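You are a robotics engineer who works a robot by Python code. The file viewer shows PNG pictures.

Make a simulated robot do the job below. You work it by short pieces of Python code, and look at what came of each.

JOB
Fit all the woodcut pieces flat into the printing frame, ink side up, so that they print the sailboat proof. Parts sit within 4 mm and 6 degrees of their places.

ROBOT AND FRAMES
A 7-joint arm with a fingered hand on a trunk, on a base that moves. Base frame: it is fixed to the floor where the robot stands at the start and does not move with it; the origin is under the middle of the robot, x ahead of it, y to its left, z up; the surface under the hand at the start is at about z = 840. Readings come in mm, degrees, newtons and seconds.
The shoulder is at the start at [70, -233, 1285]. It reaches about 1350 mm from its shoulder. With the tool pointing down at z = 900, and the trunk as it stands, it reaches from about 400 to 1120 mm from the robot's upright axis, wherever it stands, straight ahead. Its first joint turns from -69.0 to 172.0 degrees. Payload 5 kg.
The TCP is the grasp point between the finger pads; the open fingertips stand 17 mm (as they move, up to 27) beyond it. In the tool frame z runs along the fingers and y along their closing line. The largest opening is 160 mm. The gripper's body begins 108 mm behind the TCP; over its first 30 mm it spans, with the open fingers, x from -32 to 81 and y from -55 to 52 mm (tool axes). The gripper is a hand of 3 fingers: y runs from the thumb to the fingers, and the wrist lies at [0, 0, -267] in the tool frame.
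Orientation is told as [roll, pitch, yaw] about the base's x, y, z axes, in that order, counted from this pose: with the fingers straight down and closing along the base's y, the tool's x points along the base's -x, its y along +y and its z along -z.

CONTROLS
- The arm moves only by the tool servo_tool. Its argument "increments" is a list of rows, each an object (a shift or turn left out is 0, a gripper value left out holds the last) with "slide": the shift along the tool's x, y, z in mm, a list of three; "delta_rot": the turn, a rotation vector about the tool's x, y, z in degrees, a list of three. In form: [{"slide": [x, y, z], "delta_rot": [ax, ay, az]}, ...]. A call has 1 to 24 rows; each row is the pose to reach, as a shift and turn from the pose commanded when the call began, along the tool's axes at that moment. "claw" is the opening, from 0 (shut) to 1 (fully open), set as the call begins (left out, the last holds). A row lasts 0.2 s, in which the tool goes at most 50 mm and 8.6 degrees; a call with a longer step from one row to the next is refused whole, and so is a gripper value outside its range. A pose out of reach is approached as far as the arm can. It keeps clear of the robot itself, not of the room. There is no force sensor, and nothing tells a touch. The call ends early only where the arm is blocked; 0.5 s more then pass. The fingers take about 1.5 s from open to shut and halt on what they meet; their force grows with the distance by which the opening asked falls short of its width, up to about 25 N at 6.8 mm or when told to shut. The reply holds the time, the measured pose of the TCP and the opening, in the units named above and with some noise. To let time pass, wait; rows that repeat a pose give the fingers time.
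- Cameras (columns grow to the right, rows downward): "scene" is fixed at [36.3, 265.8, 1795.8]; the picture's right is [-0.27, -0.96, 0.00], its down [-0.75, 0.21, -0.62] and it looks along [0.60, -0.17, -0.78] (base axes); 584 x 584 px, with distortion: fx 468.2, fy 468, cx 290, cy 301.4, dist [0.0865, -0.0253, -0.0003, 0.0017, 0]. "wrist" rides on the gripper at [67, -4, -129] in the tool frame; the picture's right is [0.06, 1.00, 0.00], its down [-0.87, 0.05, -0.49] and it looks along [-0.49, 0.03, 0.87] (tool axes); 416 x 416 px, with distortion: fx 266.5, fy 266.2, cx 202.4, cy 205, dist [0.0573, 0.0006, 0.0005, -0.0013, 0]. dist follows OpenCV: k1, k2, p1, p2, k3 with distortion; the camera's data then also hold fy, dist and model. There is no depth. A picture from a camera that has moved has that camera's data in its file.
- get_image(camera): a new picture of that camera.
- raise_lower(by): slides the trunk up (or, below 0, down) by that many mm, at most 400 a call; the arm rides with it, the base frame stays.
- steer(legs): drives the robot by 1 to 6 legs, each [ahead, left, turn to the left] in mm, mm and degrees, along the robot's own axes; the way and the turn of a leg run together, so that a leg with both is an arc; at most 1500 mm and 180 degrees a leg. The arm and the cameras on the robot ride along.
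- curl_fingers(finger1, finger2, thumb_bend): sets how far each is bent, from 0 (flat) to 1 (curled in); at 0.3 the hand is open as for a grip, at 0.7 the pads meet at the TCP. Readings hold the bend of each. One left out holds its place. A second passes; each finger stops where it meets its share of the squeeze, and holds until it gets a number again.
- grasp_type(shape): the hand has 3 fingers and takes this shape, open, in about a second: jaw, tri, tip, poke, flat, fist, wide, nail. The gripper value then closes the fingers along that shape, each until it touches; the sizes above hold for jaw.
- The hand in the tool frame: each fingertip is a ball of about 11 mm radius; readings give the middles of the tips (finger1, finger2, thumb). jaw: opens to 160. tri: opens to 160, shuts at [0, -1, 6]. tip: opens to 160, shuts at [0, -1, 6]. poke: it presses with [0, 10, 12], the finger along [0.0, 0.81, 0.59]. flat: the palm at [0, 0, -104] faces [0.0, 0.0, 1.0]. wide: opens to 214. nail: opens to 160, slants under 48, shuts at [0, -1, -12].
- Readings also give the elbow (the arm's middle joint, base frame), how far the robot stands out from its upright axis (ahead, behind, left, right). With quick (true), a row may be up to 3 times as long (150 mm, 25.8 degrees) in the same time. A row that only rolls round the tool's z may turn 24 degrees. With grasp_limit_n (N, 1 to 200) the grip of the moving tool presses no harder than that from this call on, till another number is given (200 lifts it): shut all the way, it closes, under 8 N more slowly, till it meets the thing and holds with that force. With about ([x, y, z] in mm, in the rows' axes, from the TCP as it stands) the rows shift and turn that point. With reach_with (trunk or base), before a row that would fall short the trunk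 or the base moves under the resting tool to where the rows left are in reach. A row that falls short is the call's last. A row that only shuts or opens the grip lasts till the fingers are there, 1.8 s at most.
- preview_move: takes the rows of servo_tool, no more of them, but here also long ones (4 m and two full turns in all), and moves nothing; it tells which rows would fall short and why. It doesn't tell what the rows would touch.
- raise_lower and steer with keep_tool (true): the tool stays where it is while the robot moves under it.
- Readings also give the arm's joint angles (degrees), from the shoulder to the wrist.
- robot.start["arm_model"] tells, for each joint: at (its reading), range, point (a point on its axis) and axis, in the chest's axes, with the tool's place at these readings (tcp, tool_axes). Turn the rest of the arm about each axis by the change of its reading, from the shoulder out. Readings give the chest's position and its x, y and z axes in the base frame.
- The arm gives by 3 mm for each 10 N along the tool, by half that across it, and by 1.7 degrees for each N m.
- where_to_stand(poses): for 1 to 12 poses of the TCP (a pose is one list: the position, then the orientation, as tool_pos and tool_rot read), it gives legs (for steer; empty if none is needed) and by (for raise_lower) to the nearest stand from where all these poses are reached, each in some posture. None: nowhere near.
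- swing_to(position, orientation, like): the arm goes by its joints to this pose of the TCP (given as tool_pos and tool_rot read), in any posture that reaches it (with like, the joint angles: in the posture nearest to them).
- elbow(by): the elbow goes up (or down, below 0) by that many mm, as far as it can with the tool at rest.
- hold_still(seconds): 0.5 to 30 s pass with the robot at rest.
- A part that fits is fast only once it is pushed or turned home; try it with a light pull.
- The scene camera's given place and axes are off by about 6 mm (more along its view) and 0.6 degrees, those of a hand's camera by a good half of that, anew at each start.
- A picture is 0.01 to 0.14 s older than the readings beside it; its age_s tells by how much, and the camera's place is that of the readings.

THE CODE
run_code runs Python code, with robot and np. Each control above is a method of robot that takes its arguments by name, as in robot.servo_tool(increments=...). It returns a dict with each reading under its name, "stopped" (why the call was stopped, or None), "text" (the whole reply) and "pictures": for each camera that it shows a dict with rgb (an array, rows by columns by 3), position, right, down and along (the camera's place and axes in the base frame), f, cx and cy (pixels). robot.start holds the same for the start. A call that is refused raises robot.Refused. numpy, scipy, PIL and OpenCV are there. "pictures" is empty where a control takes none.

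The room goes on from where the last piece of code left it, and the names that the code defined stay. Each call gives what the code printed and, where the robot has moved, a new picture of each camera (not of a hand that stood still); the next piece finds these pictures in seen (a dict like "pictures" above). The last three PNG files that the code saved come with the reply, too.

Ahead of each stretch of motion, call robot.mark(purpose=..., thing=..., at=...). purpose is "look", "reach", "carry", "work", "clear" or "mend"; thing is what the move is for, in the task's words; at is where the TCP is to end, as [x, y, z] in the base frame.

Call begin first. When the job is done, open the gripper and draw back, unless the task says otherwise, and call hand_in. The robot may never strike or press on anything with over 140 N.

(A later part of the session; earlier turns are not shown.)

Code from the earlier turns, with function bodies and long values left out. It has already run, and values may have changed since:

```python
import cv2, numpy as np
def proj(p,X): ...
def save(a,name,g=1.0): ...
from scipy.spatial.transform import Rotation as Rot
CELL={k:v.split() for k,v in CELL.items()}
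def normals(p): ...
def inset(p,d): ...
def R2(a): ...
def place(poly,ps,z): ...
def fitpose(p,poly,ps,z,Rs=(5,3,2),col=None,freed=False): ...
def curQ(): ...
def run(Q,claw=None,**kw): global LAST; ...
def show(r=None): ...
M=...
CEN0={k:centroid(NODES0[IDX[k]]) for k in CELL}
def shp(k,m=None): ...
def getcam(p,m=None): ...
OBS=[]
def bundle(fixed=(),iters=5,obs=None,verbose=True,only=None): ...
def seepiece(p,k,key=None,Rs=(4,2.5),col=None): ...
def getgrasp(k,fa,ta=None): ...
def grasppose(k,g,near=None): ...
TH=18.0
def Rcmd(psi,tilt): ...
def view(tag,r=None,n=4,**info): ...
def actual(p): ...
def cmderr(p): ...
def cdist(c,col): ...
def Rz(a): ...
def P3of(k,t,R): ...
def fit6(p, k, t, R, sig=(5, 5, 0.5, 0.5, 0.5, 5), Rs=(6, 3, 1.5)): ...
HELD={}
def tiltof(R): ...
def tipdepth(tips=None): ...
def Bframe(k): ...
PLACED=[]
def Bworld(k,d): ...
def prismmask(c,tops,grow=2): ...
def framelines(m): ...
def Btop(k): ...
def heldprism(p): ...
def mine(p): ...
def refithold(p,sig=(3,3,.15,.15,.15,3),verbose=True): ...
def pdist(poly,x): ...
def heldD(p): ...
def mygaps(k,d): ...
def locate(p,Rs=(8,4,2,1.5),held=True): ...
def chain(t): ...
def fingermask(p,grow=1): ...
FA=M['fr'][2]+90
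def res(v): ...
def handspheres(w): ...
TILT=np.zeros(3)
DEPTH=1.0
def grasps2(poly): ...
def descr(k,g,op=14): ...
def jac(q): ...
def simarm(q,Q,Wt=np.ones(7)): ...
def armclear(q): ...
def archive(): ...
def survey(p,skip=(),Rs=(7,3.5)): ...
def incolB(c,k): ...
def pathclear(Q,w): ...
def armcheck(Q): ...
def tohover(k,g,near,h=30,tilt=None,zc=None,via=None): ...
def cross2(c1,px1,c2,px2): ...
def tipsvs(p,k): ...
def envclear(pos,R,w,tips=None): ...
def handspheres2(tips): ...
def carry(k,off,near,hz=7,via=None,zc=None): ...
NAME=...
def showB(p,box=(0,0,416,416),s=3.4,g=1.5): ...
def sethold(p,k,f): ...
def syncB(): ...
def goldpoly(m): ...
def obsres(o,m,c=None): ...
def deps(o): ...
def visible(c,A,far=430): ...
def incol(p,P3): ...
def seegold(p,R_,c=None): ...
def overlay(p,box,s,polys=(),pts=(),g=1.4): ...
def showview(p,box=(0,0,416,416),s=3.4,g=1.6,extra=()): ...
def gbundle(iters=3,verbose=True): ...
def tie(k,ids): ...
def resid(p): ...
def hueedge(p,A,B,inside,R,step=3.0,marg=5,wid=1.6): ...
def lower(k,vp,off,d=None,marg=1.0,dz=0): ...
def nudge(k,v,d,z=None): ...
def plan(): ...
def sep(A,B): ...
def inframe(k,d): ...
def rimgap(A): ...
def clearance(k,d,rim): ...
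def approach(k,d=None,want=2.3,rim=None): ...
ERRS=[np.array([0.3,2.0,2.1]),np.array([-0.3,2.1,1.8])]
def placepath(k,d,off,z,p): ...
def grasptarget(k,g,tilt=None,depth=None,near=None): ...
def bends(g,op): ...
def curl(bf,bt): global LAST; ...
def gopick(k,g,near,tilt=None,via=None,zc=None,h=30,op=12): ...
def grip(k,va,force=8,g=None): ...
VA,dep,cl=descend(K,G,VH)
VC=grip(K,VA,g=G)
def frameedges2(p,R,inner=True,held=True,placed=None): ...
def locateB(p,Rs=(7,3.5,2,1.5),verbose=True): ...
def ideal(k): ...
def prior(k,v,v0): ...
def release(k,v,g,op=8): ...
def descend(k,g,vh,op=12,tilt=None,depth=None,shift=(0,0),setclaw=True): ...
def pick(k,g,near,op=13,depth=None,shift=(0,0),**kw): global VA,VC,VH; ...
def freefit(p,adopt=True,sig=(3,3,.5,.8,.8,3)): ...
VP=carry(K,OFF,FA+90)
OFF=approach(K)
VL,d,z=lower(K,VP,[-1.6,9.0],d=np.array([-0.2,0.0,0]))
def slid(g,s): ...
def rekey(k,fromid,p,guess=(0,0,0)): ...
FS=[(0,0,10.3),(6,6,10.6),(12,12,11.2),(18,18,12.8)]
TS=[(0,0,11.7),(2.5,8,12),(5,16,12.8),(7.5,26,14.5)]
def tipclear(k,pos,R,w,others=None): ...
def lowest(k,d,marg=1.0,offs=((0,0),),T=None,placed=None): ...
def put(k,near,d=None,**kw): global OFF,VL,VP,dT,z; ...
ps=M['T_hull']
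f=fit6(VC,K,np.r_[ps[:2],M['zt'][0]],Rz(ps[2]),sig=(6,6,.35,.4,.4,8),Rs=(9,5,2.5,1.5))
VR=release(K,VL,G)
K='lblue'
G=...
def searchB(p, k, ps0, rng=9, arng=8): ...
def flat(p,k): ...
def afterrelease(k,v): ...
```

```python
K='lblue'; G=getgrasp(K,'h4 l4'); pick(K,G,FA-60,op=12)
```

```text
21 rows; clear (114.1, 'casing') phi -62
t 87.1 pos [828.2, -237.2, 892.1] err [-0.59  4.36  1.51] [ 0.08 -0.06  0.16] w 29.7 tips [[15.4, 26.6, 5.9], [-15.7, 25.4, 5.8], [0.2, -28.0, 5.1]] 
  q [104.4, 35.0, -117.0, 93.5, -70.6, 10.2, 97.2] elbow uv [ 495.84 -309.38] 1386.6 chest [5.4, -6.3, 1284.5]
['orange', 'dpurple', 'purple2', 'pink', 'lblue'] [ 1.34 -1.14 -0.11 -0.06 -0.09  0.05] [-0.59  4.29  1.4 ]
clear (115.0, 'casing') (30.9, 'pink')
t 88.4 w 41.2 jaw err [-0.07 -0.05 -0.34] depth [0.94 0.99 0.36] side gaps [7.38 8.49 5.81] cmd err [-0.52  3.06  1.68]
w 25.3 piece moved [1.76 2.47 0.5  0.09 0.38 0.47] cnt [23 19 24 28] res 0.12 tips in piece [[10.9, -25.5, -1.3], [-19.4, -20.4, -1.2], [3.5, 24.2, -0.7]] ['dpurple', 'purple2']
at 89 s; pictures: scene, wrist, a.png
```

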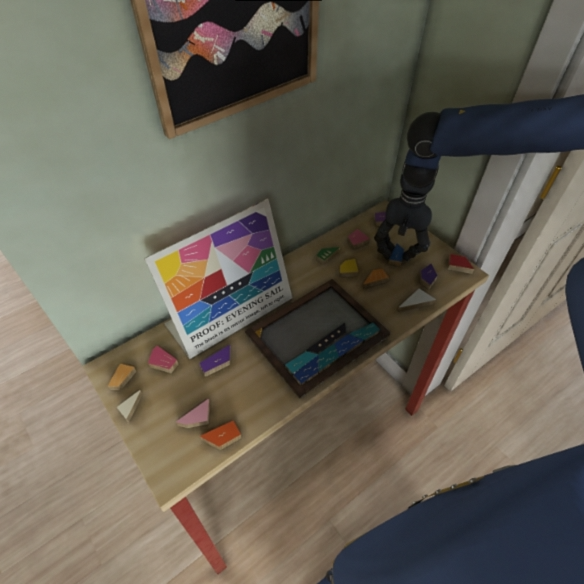

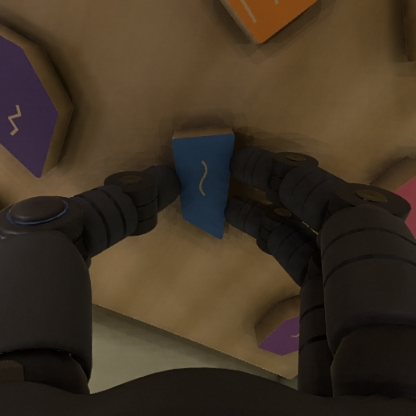

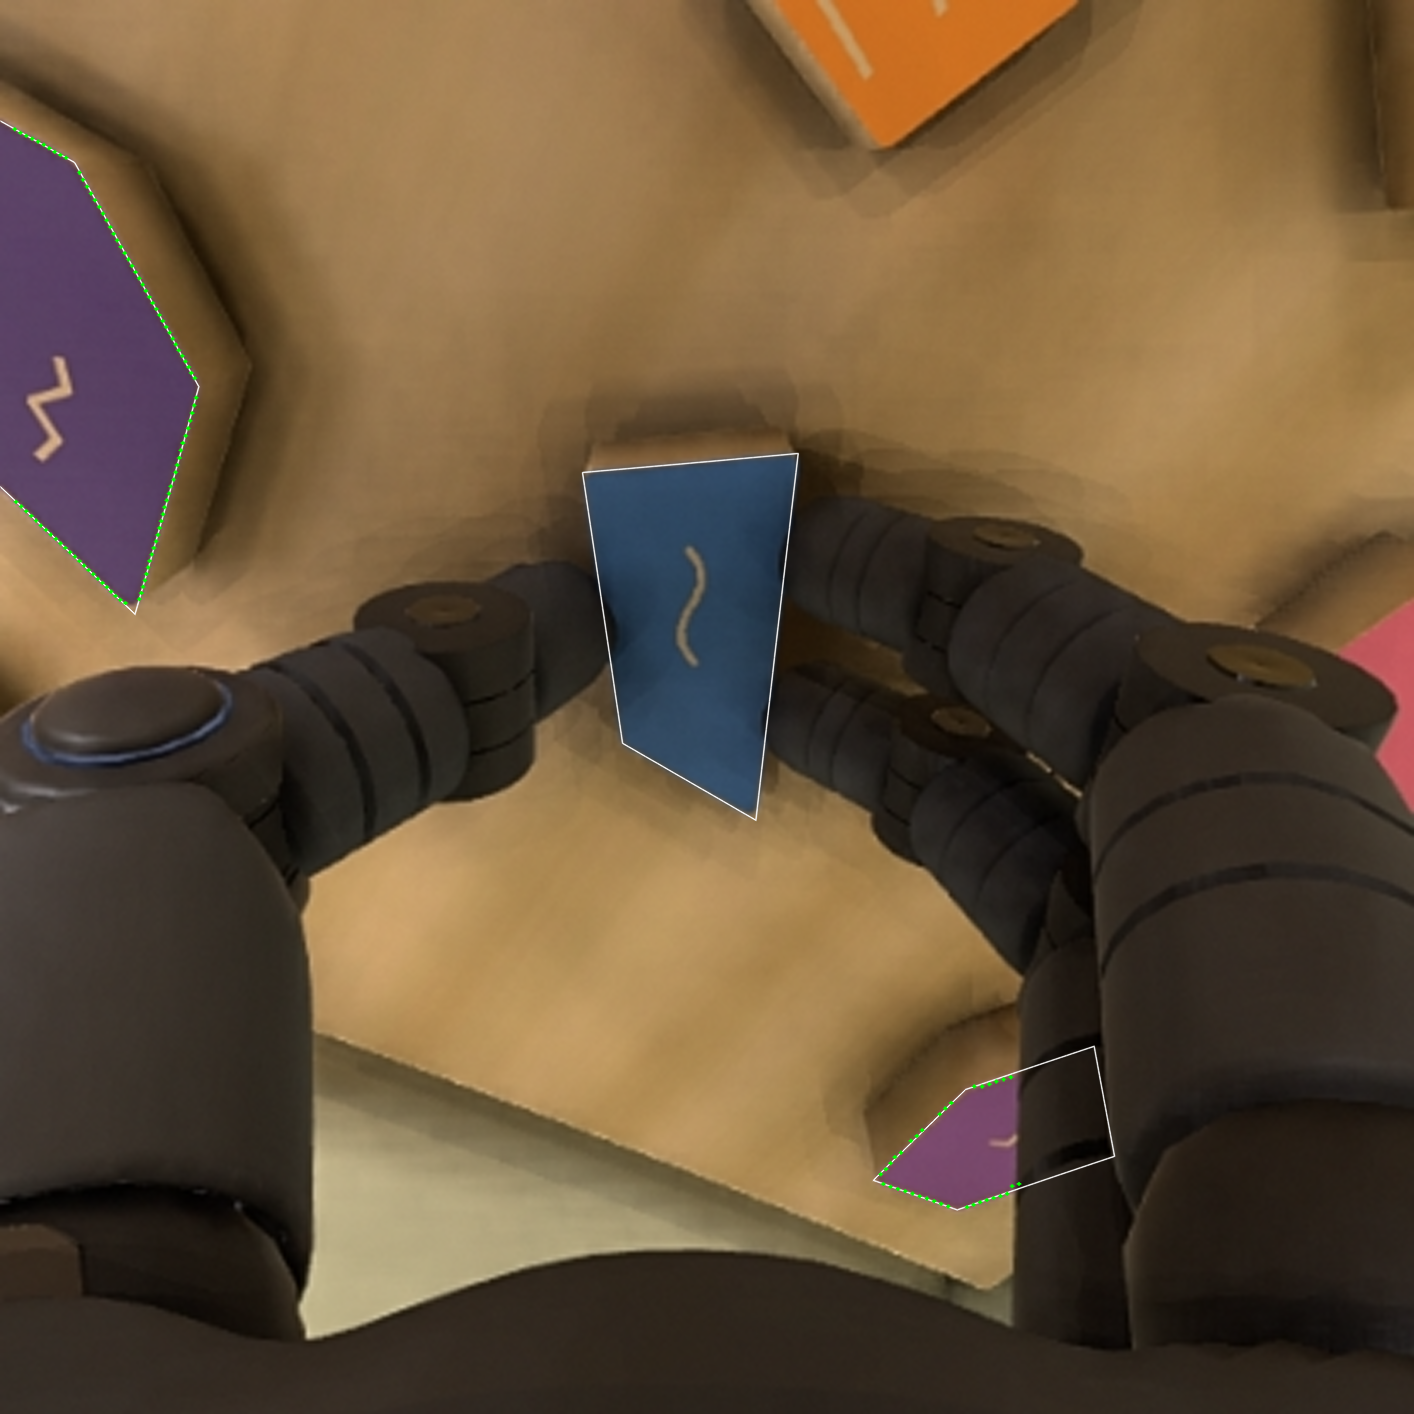

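```python
def grasptarget(k,g,tilt=None,depth=None,near=None):
    tilt=TILT if tilt is None else np.array(tilt,float); depth=DEPTH if depth is None else depth
    c,psi=grasppose(k,g,near); R=Rcmd(psi,tilt)
    return np.r_[c,M['zt'][0]-depth]-R@np.array([0,(-1.0+g['sh']) if g.get('sh') else 0.2,5.6]),R,psi
SOFT=2.5
def lower(k,vp,off,d=None,marg=0.8,dz=0):
    if d is None: d=ideal(k)
    z,why=lowest(k,d,marg,offs=((0,0),tuple(off))); z+=dz
    print('target',d,mygaps(k,d),'release height %.1f (%s)'%(z-M['zb'][0],why))
    Q,pos=placepath(k,d,off,z,vp); r=run(Q,**({'grasp_limit_n':SOFT} if SOFT else {}))
    V=view('place '+k); M['V_%d'%V['id']][:]=M['V_%d'%vp['id']]; refithold(V); locateB(V,(4,2.5,1.5)); refithold(V,verbose=False)
    dd=heldD(V); print('t',r['t'],'w',r['grip_width'],'held',dd,mygaps(k,dd[0]),'cmd err',cmderr(V)[0]); freefit(V,adopt=False)
    return V,d,z
put(K,FA+85)
```

```text
approach offset [1.25 2.17] clearance 2.3 over rim
20 rows; clear (118.2, 'casing') phi 81.53134742896015
t 94.0 pos [635.9, -50.9, 892.9] err [-0.22  2.87  0.89] [ 0.03  0.16 -0.03] w 25.3 tips [[15.0, 25.0, 5.9], [-15.7, 24.5, 5.5], [-0.4, -22.0, 4.6]] 
  q [111.7, 22.3, -122.4, 118.2, -60.1, 7.4, -11.6] elbow uv [ 405.1  -238.87] 1463.4 chest [6.0, -4.3, 1284.0]
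in hand: change [-0.44 -0.1   0.19  0.1   0.01 -0.27] cnt [22 19 17 28] res 0.13
view corr [-0.26 -0.63  0.01 -0.05 -0.05 -0.03] sd [0.13 0.09 0.15] seen 6 moved {} res 0.13
held (array([-0.95,  2.69, -0.21]), np.float64(25.417162837195406), np.float64(0.2788291958942945)) cmd err [0.55 3.89 1.56]
free fit [ 0.02 -0.26  0.69  0.12 -1.1   0.06] +- [0.07 0.13 0.32 0.43 0.95 0.16] res 0.07
tips in piece [[10.8, -24.9, -1.9], [-19.4, -19.9, -1.8], [3.3, 24.7, -1.7]]
approach offset [0.86 2.35] clearance 2.3 over rim
target [-0.64 -0.2   0.  ] [('hull', [5.3, 6.7]), ('teal1', [-0.1, 1.3]), ('rim', [2.0, 2.0])] release height 13.0 (teal1)
in hand: change [ 0.77  0.1  -0.07 -0.17 -0.04  0.37] cnt [25 19 18 29] res 0.19
view corr [ 0.13 -0.58 -0.53 -0.06 -0.02 -0.09] sd [0.17 0.09 0.31] seen 6 moved {} res 0.12
t 95.4 w 25.3 held (array([1.06, 1.27, 0.06]), np.float64(14.121462677707655), np.float64(0.19976416221960336)) [('hull', [5.9, 7.2]), ('teal1', [1.6, 3.2]), ('rim', [0.3, 0.3])] cmd err [1.03 1.57 3.21]
free fit [ 0.16 -0.47  1.22 -1.64  0.61 -0.13] +- [0.07 0.18 0.43 0.48 0.87 0.15] res 0.09
at 95 s; pictures: scene, wrist, b.png
```

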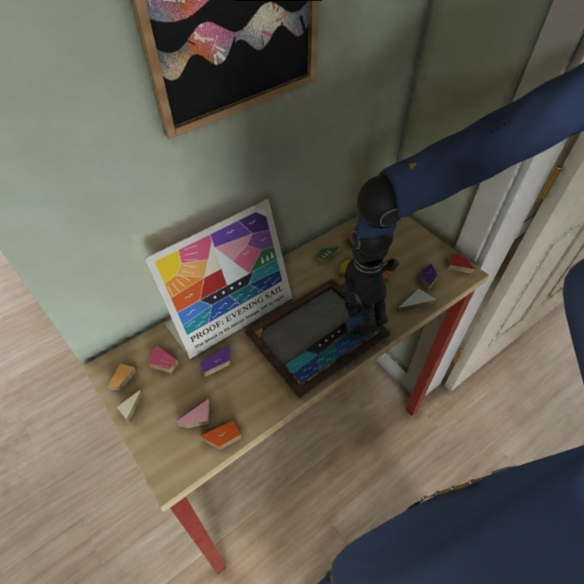

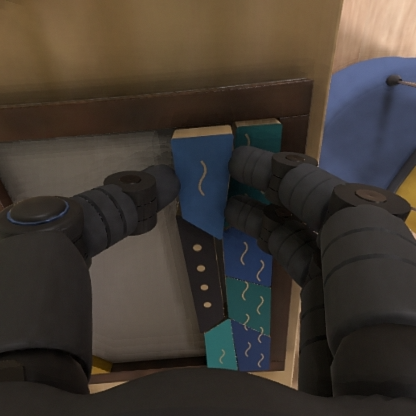

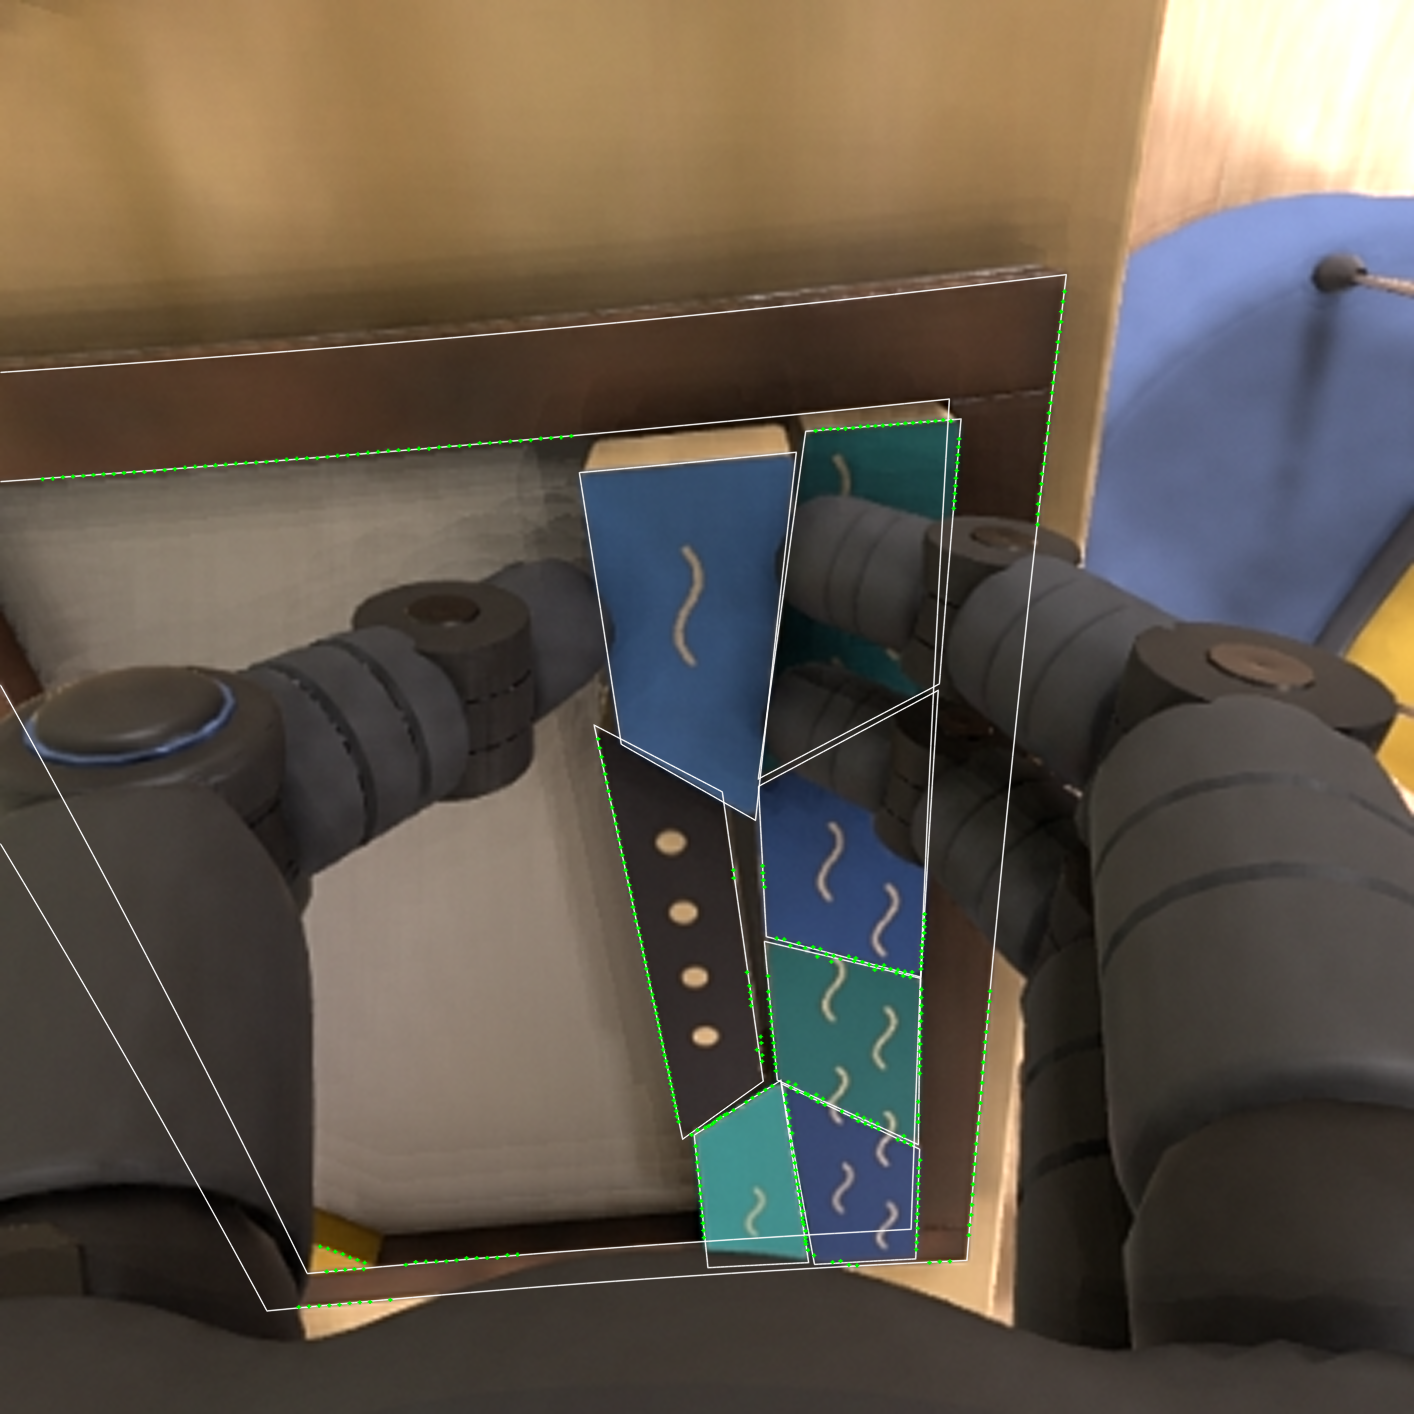

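```python
VL=nudge(K,VL,dT,z=z); print(cmderr(VL)[0]); save(showB(VL,(100,90,300,300),6),'b.png')
```

```text
in hand: change [ 0.61  0.17 -0.02 -0.08  0.   -0.17] cnt [25 19 21 29] res 0.12
view corr [ 0.13  0.74  0.31  0.06 -0.04 -0.08] sd [0.17 0.09 0.32] seen 6 moved {'hull': [-0.2, 0.4, -0.0]} res 0.11
t 96.1 held (array([ 0.42, -0.42, -0.08]), np.float64(13.995760445395263), np.float64(0.420700894257243)) [('hull', [6.8, 8.1]), ('teal1', [0.1, 1.4]), ('rim', [1.0, 0.9])]
[0.61 0.34 4.28]
at 96 s; pictures: scene, wrist, b.png
```

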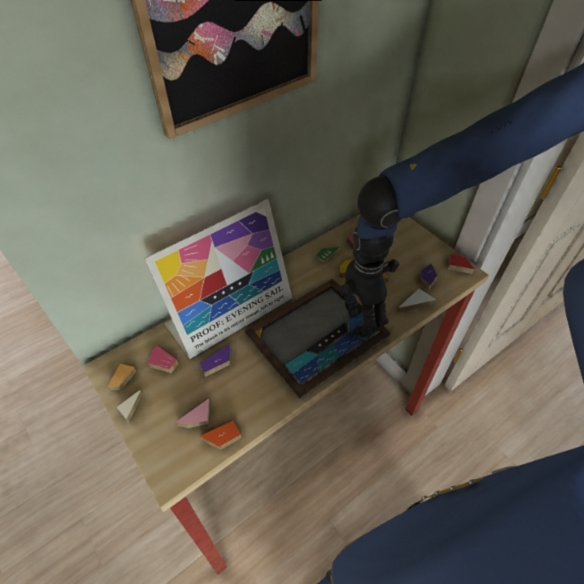

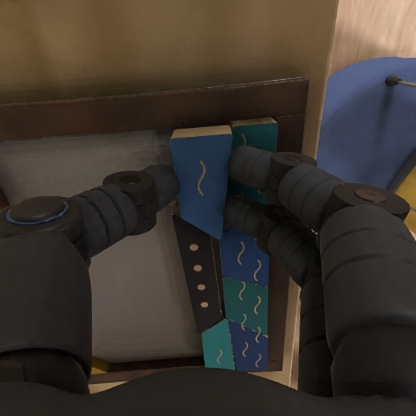

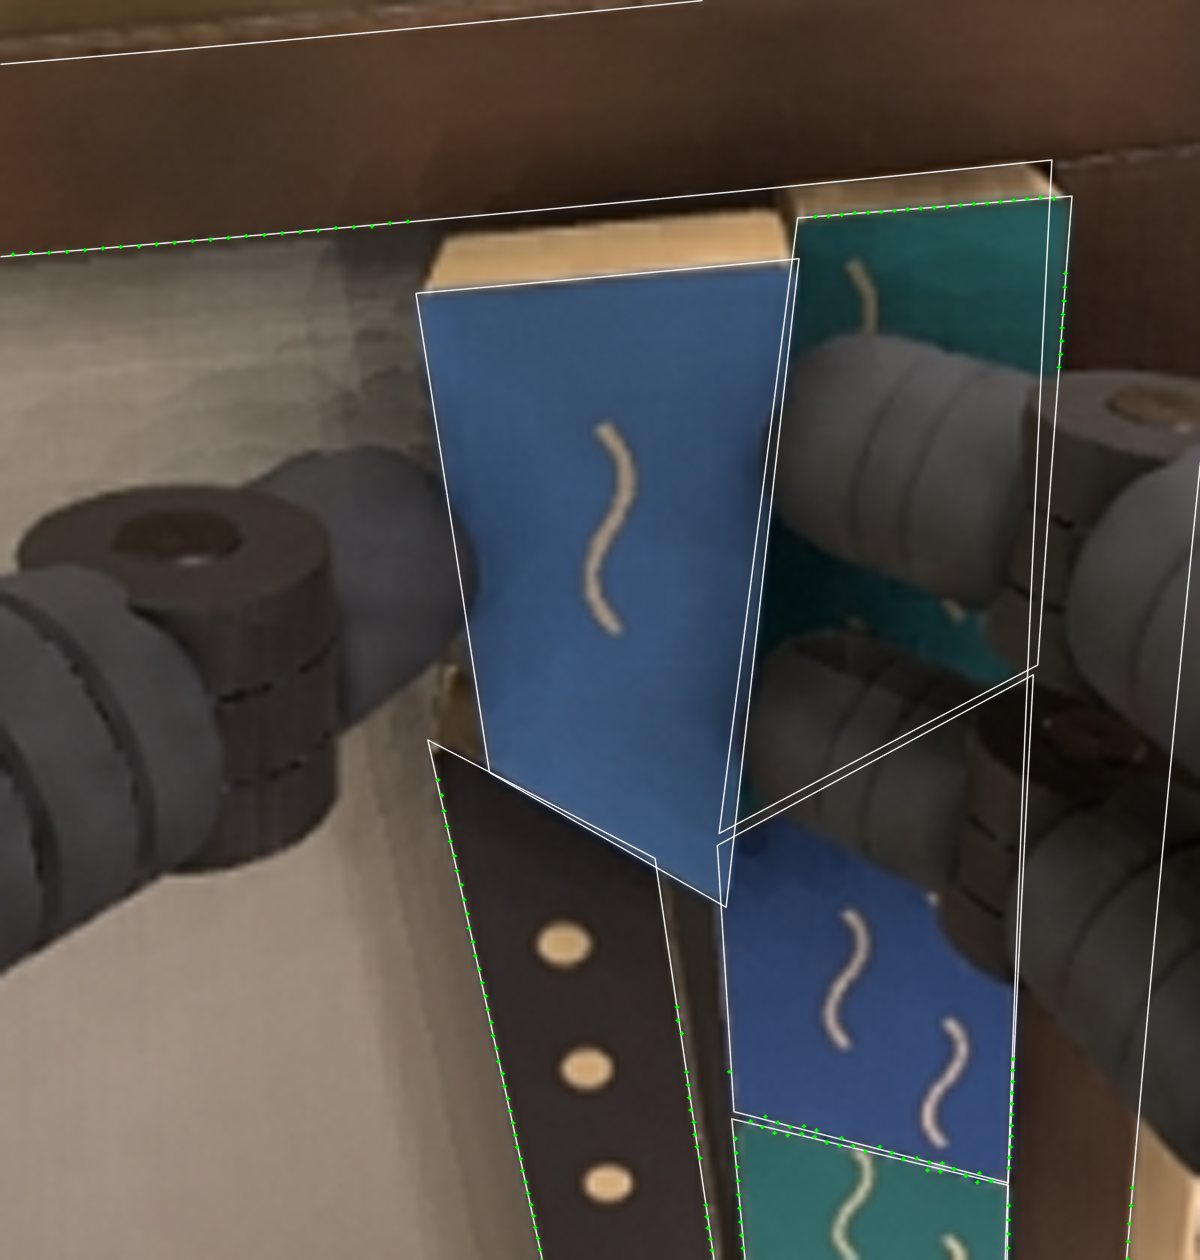

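```python
print([np.round(e,1).tolist() for e in ERRS])
q=curQ(); q[2]+=3.0; q[:2]+=R2(FA-90)@np.array([0.6,0.3]); r=run(q[None])
V=view('place '+K); M['V_%d'%V['id']][:]=M['V_%d'%VL['id']]; refithold(V); locateB(V,(3,2,1.5)); refithold(V,verbose=False); VL=V
dd=heldD(V); print(dd,mygaps(K,dd[0]),cmderr(V)[0]); save(showB(VL,(100,90,300,300),6),'b.png')
```

```text
[[0.3, 2.0, 2.1], [-0.3, 2.1, 1.8], [-1.0, 1.8, 2.5], [-0.7, 3.3, 1.6], [-0.1, 2.2, 1.1], [-0.5, 3.2, 3.1], [1.0, 1.6, 3.2]]
in hand: change [-0.46 -0.22 -0.03 -0.05 -0.01  0.03] cnt [24 19 22 29] res 0.08
view corr [ 1.2  -0.99  0.26  0.1  -0.06 -0.08] sd [0.17 0.09 0.32] seen 6 moved {'hull': [-0.3, 0.6, 0.0]} res 0.11
(array([-0.25, -1.3 , -0.07]), np.float64(14.44003956310928), np.float64(0.4328281246820502)) [('hull', [7.3, 8.6]), ('teal1', [-0.4, 0.5]), ('rim', [1.6, 1.6])] [-0.51  1.28  1.78]
at 97 s; pictures: scene, wrist, b.png
```

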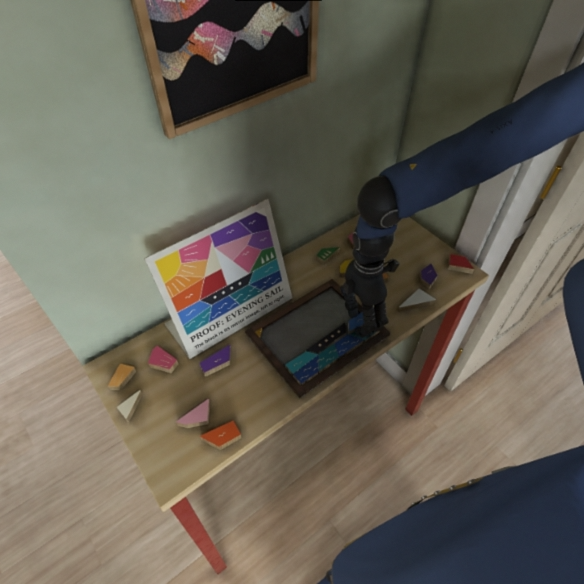

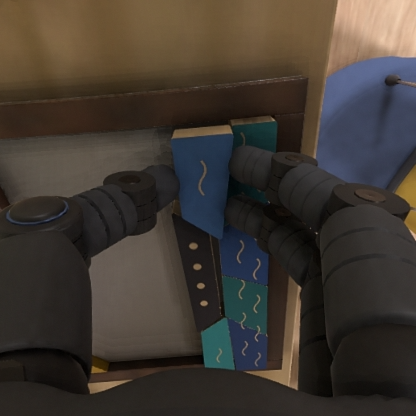

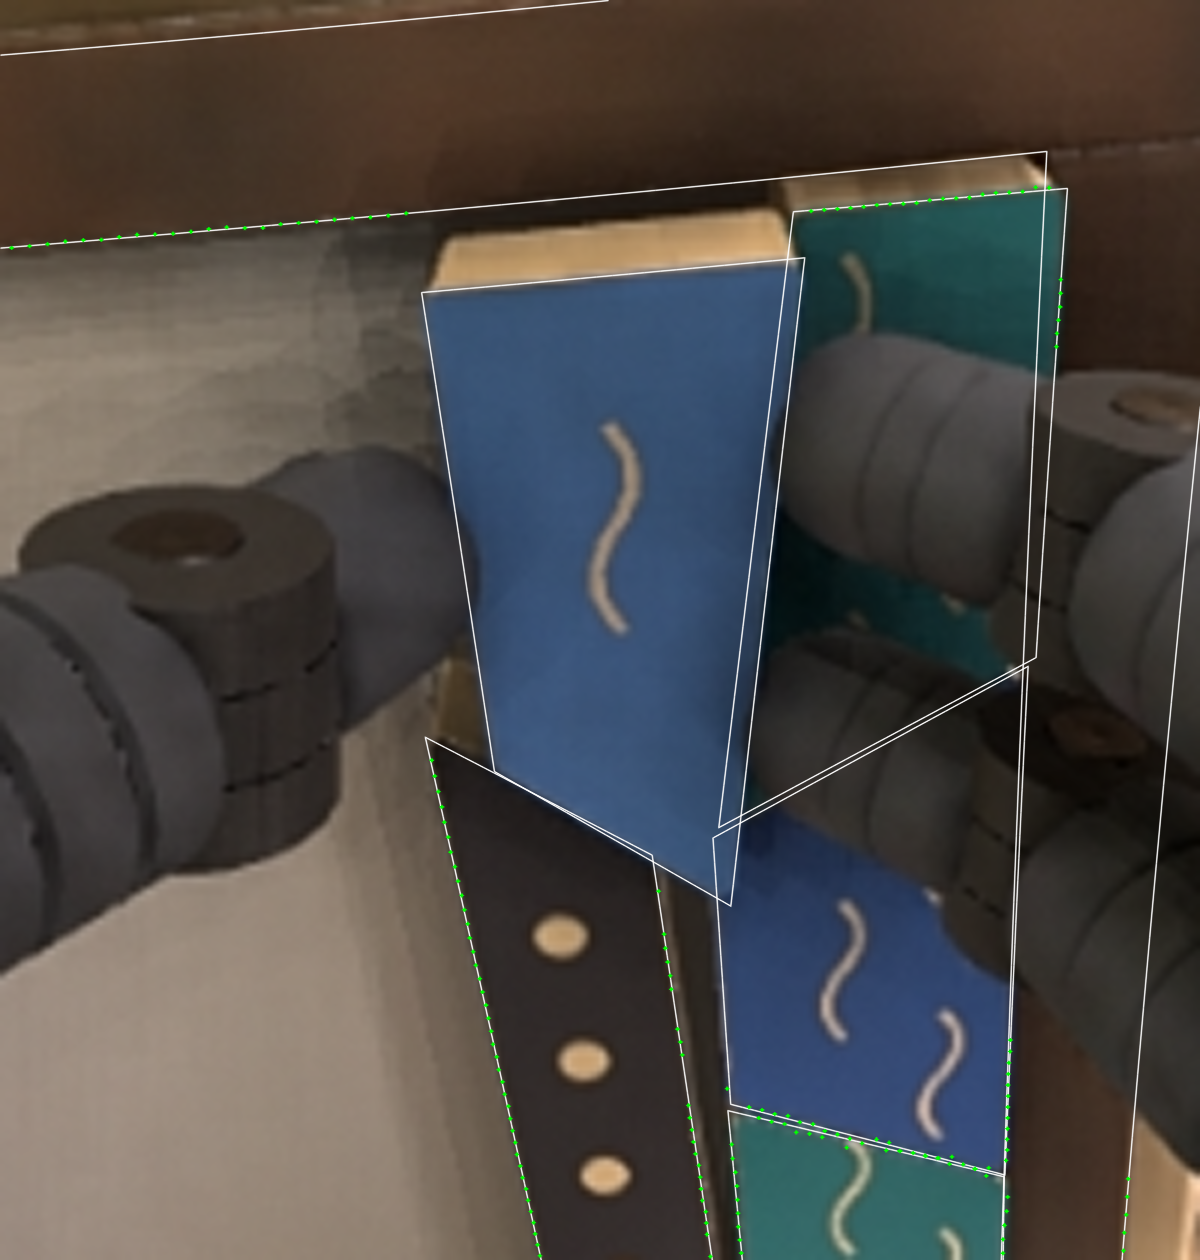

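```python
ERRS[:]=[np.array([-0.4,2.3,1.4])]*3
_low=lowest
def lowest(k,d,marg=0.6,offs=((0,0),),T=None,placed=None):
    T=(tipdepth() if T is None else T)-[0,0,1.9]; return _low(k,d,marg,offs,T,placed)
DEPTH=0.3
VR=release(K,VL,G); save(showB(VR),'a.png')
for k in PLACED: print(k,Bframe(k))
```

```text
view corr [ 1.21 -0.97  0.24  0.1  -0.08 -0.09] sd [0.14 0.08 0.26] seen 7 moved {'teal1': [-0.2, -0.0, 0.4], 'hull': [-0.2, 0.5, -0.0]} res 0.13
lblue flatness: dz 6.0+-0.4 tilt [-8.37 -4.03] +- [0.36 0.72] [33 17 43 28] res 0.10
lblue lies at [-2.81  0.4   0.01] shift on release [-2.56  1.7   0.08] [('hull', [4.7, 6.0]), ('teal1', [1.4, 1.9]), ('rim', [4.2, 4.2])]
navy [-1.22 -0.64 -0.16]
teal3 [ 0.49 -0.37 -1.18]
teal2 [-0.23  0.58  0.82]
blue [-0.39  0.69 -0.15]
teal1 [-0.04 -0.93 -0.41]
hull [-3.06  5.02  2.39]
lblue [-2.81  0.4   0.01]
at 98 s; pictures: scene, wrist, a.png
```

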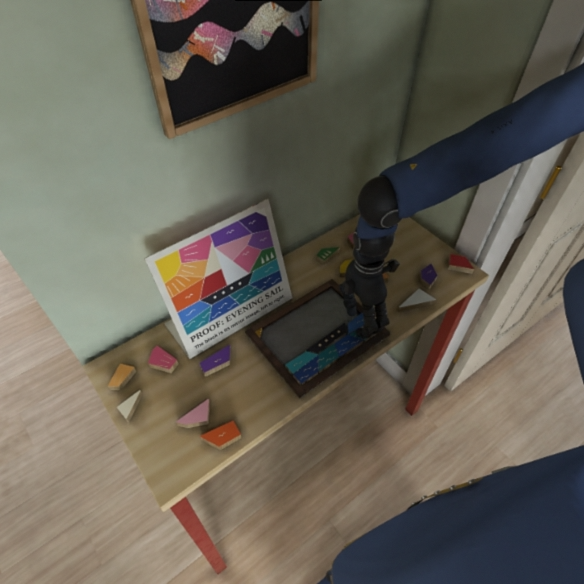

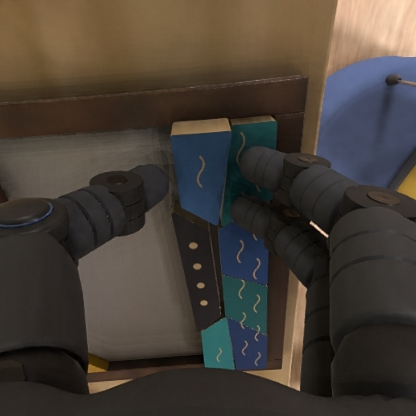

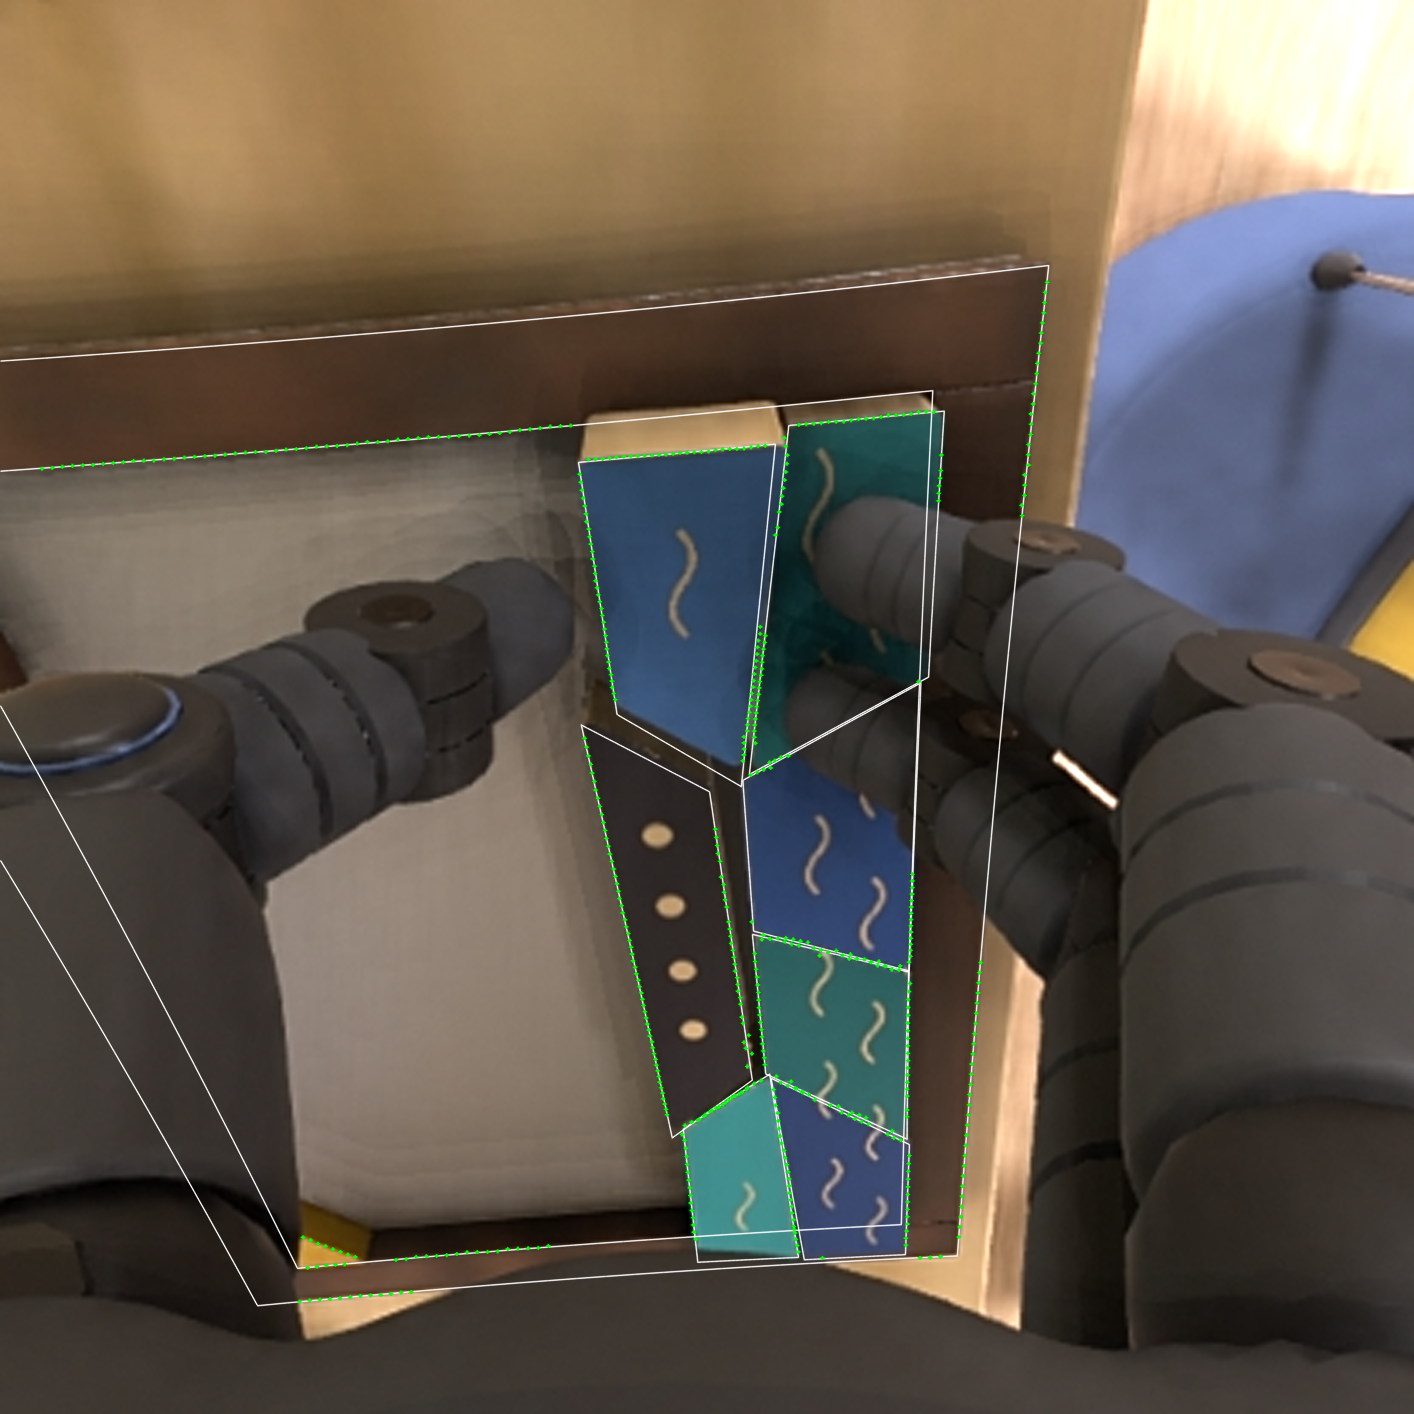

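```python
ps=M['B_lblue']; f=fit6(VR,'lblue',np.r_[ps[:2]+R2(FA-90)@[3,0],M['zb'][0]+5],Rot.from_rotvec(np.radians([-8.4,-4,0])).as_matrix()@Rz(ps[2]),sig=(4,4,4,8,8,5),Rs=(4,3,2,1.5))
A=P3of('lblue',f['t'],f['R']); Bm=A-f['R'][:,2]*TH
def uvz(X): return np.c_[(X[:,:2]-M['fr'][:2])@R2(M['fr'][2]),X[:,2]-M['zb'][0]+TH]
print(tiltof(f['R']),f['res'],'\ntop',uvz(A),'\nbottom',uvz(Bm),'rim',M['fd'][0]/2,M['fd'][3]-M['zb'][0]+TH)
a,R=actual(VR); tp=VR['tips'].copy(); tp[:,2]=[6,6,5.2]; print('tips',uvz(a+tp@R.T))
save(overlay(getcam(VR),(130,100,290,260),8,[A,Bm],g=1.8),'a.png')
```

```text
9.404507934055992 0.09590659863102008 
top [[119.94 -31.57  29.09]
 [ 71.17 -30.57  21.03]
 [ 51.49 -53.3   17.57]
 [119.34 -64.58  28.69]] 
bottom [[122.88 -31.41  11.33]
 [ 74.1  -30.41   3.27]
 [ 54.42 -53.14  -0.19]
 [122.28 -64.42  10.93]] rim 120.98028058201353 9.555178798675342
tips [[ 99.25 -77.58  30.87]
 [ 70.14 -71.47  30.97]
 [ 93.43 -15.06  31.04]]
at 98 s; pictures: a.png
```

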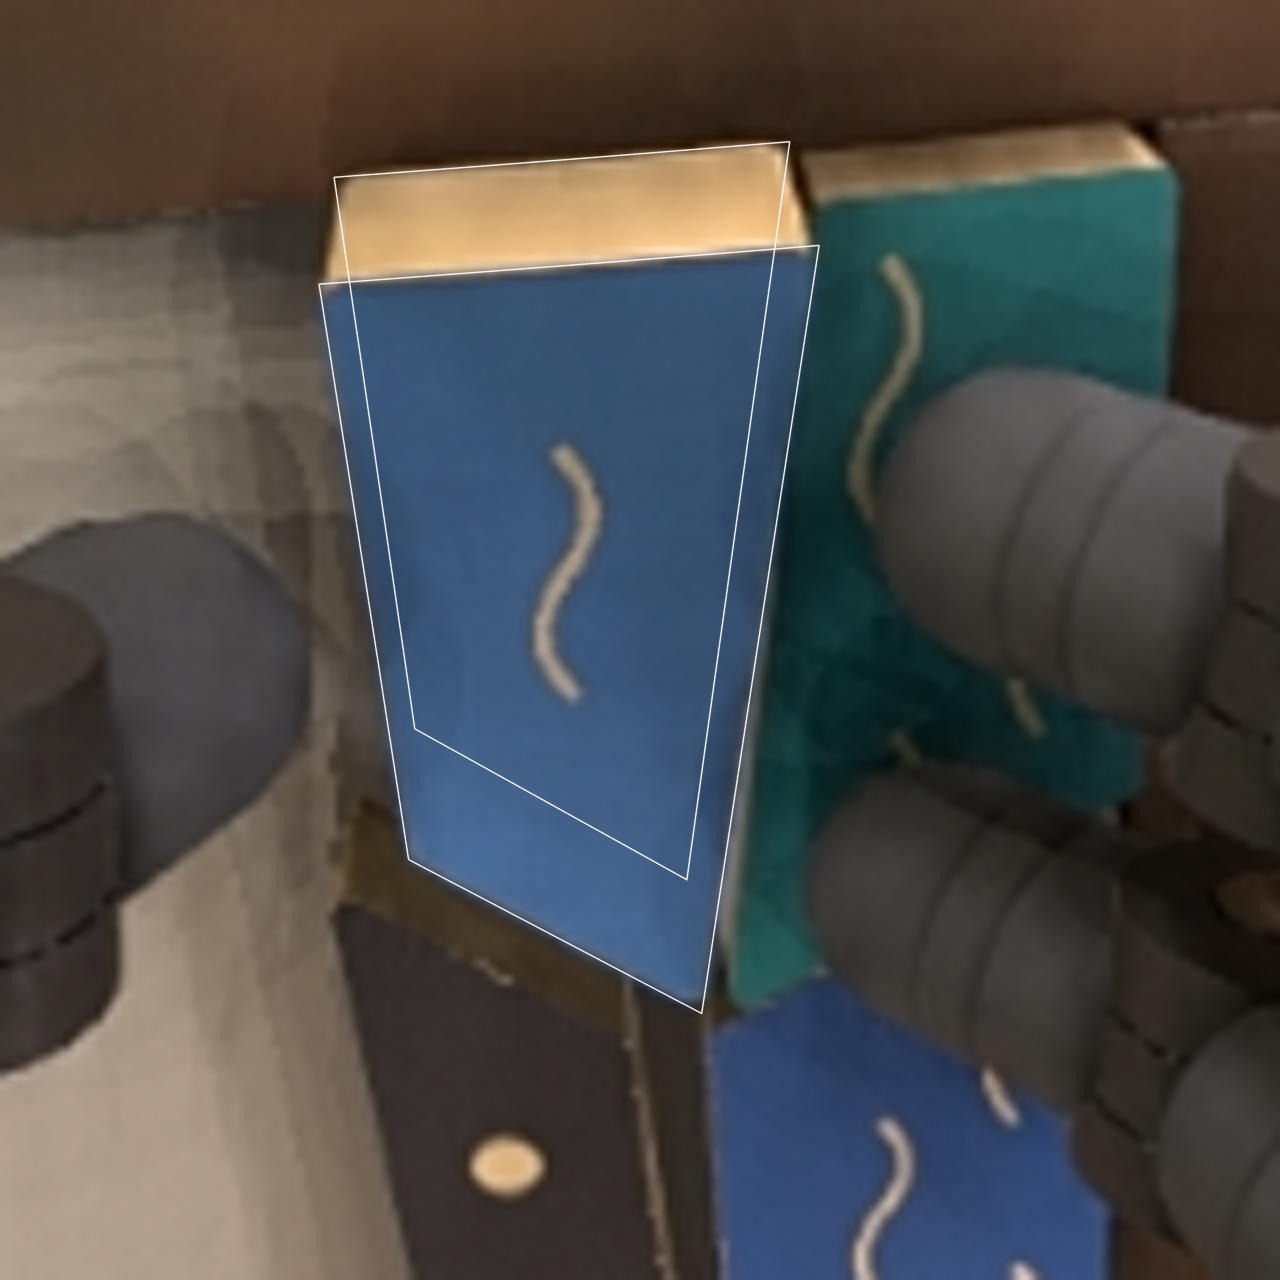

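```python
q=curQ(); dirx=-Rcmd(q[3],q[4:])[:,0]; q1=q.copy(); q1[:2]+=dirx[:2]*5.5
robot.mark(purpose='mend',thing=NAME['lblue'],at=q1[:3].tolist())
r=run(q[None],claw=21/160,grasp_limit_n=3); print(r['grip_width'],r['fingertips'])
r=run(np.array([q+s*(q1-q) for s in(.3,.7,1)])); show()
V=view('mend lblue'); M['V_%d'%V['id']][:]=M['V_%d'%VR['id']]
OBS[:]=[o for o in OBS if not(o['view'] is VR and o['piece']=='lblue')]
M['B_lblue']=searchB(V,'lblue',Bworld('lblue',np.array([-1.5,0,0.]))); locateB(V,(4,2,1.5)); flat(V,'lblue'); print(Bframe('lblue'),mygaps('lblue',Bframe('lblue')))
save(showB(V,(100,90,300,300),6),'b.png')
```

```text
25.1 [[14.5, 23.0, 6.7], [-15.4, 21.3, 5.9], [0.5, -22.3, 4.6]]
t 100.0 pos [630.7, -45.6, 881.7] err [-0.81  2.31  1.15] [-0.07 -0.05 -0.18] w 24.3 tips [[15.0, 21.4, 6.3], [-15.4, 21.3, 5.9], [0.5, -22.3, 4.6]] 
  q [111.0, 21.7, -122.9, 118.4, -59.4, 6.4, -10.8] elbow uv [ 402.07 -232.78] 1455.8 chest [5.7, -4.2, 1283.6]
view corr [ 0.78 -0.07  0.02  0.   -0.01 -0.01] sd [0.13 0.08 0.23] seen 7 moved {'blue': [-0.1, -0.2, -0.4], 'lblue': [-0.5, 0.9, 0.2]} res 0.14
lblue flatness: dz 0.6+-0.4 tilt [-0.29  0.36] +- [0.63 1.46] [24 16 14 22] res 0.13
[-0.03 -0.4   0.53] [('hull', [7.9, 8.8]), ('teal1', [0.6, 1.4]), ('rim', [1.2, 1.5])]
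at 100 s; pictures: scene, wrist, b.png
```

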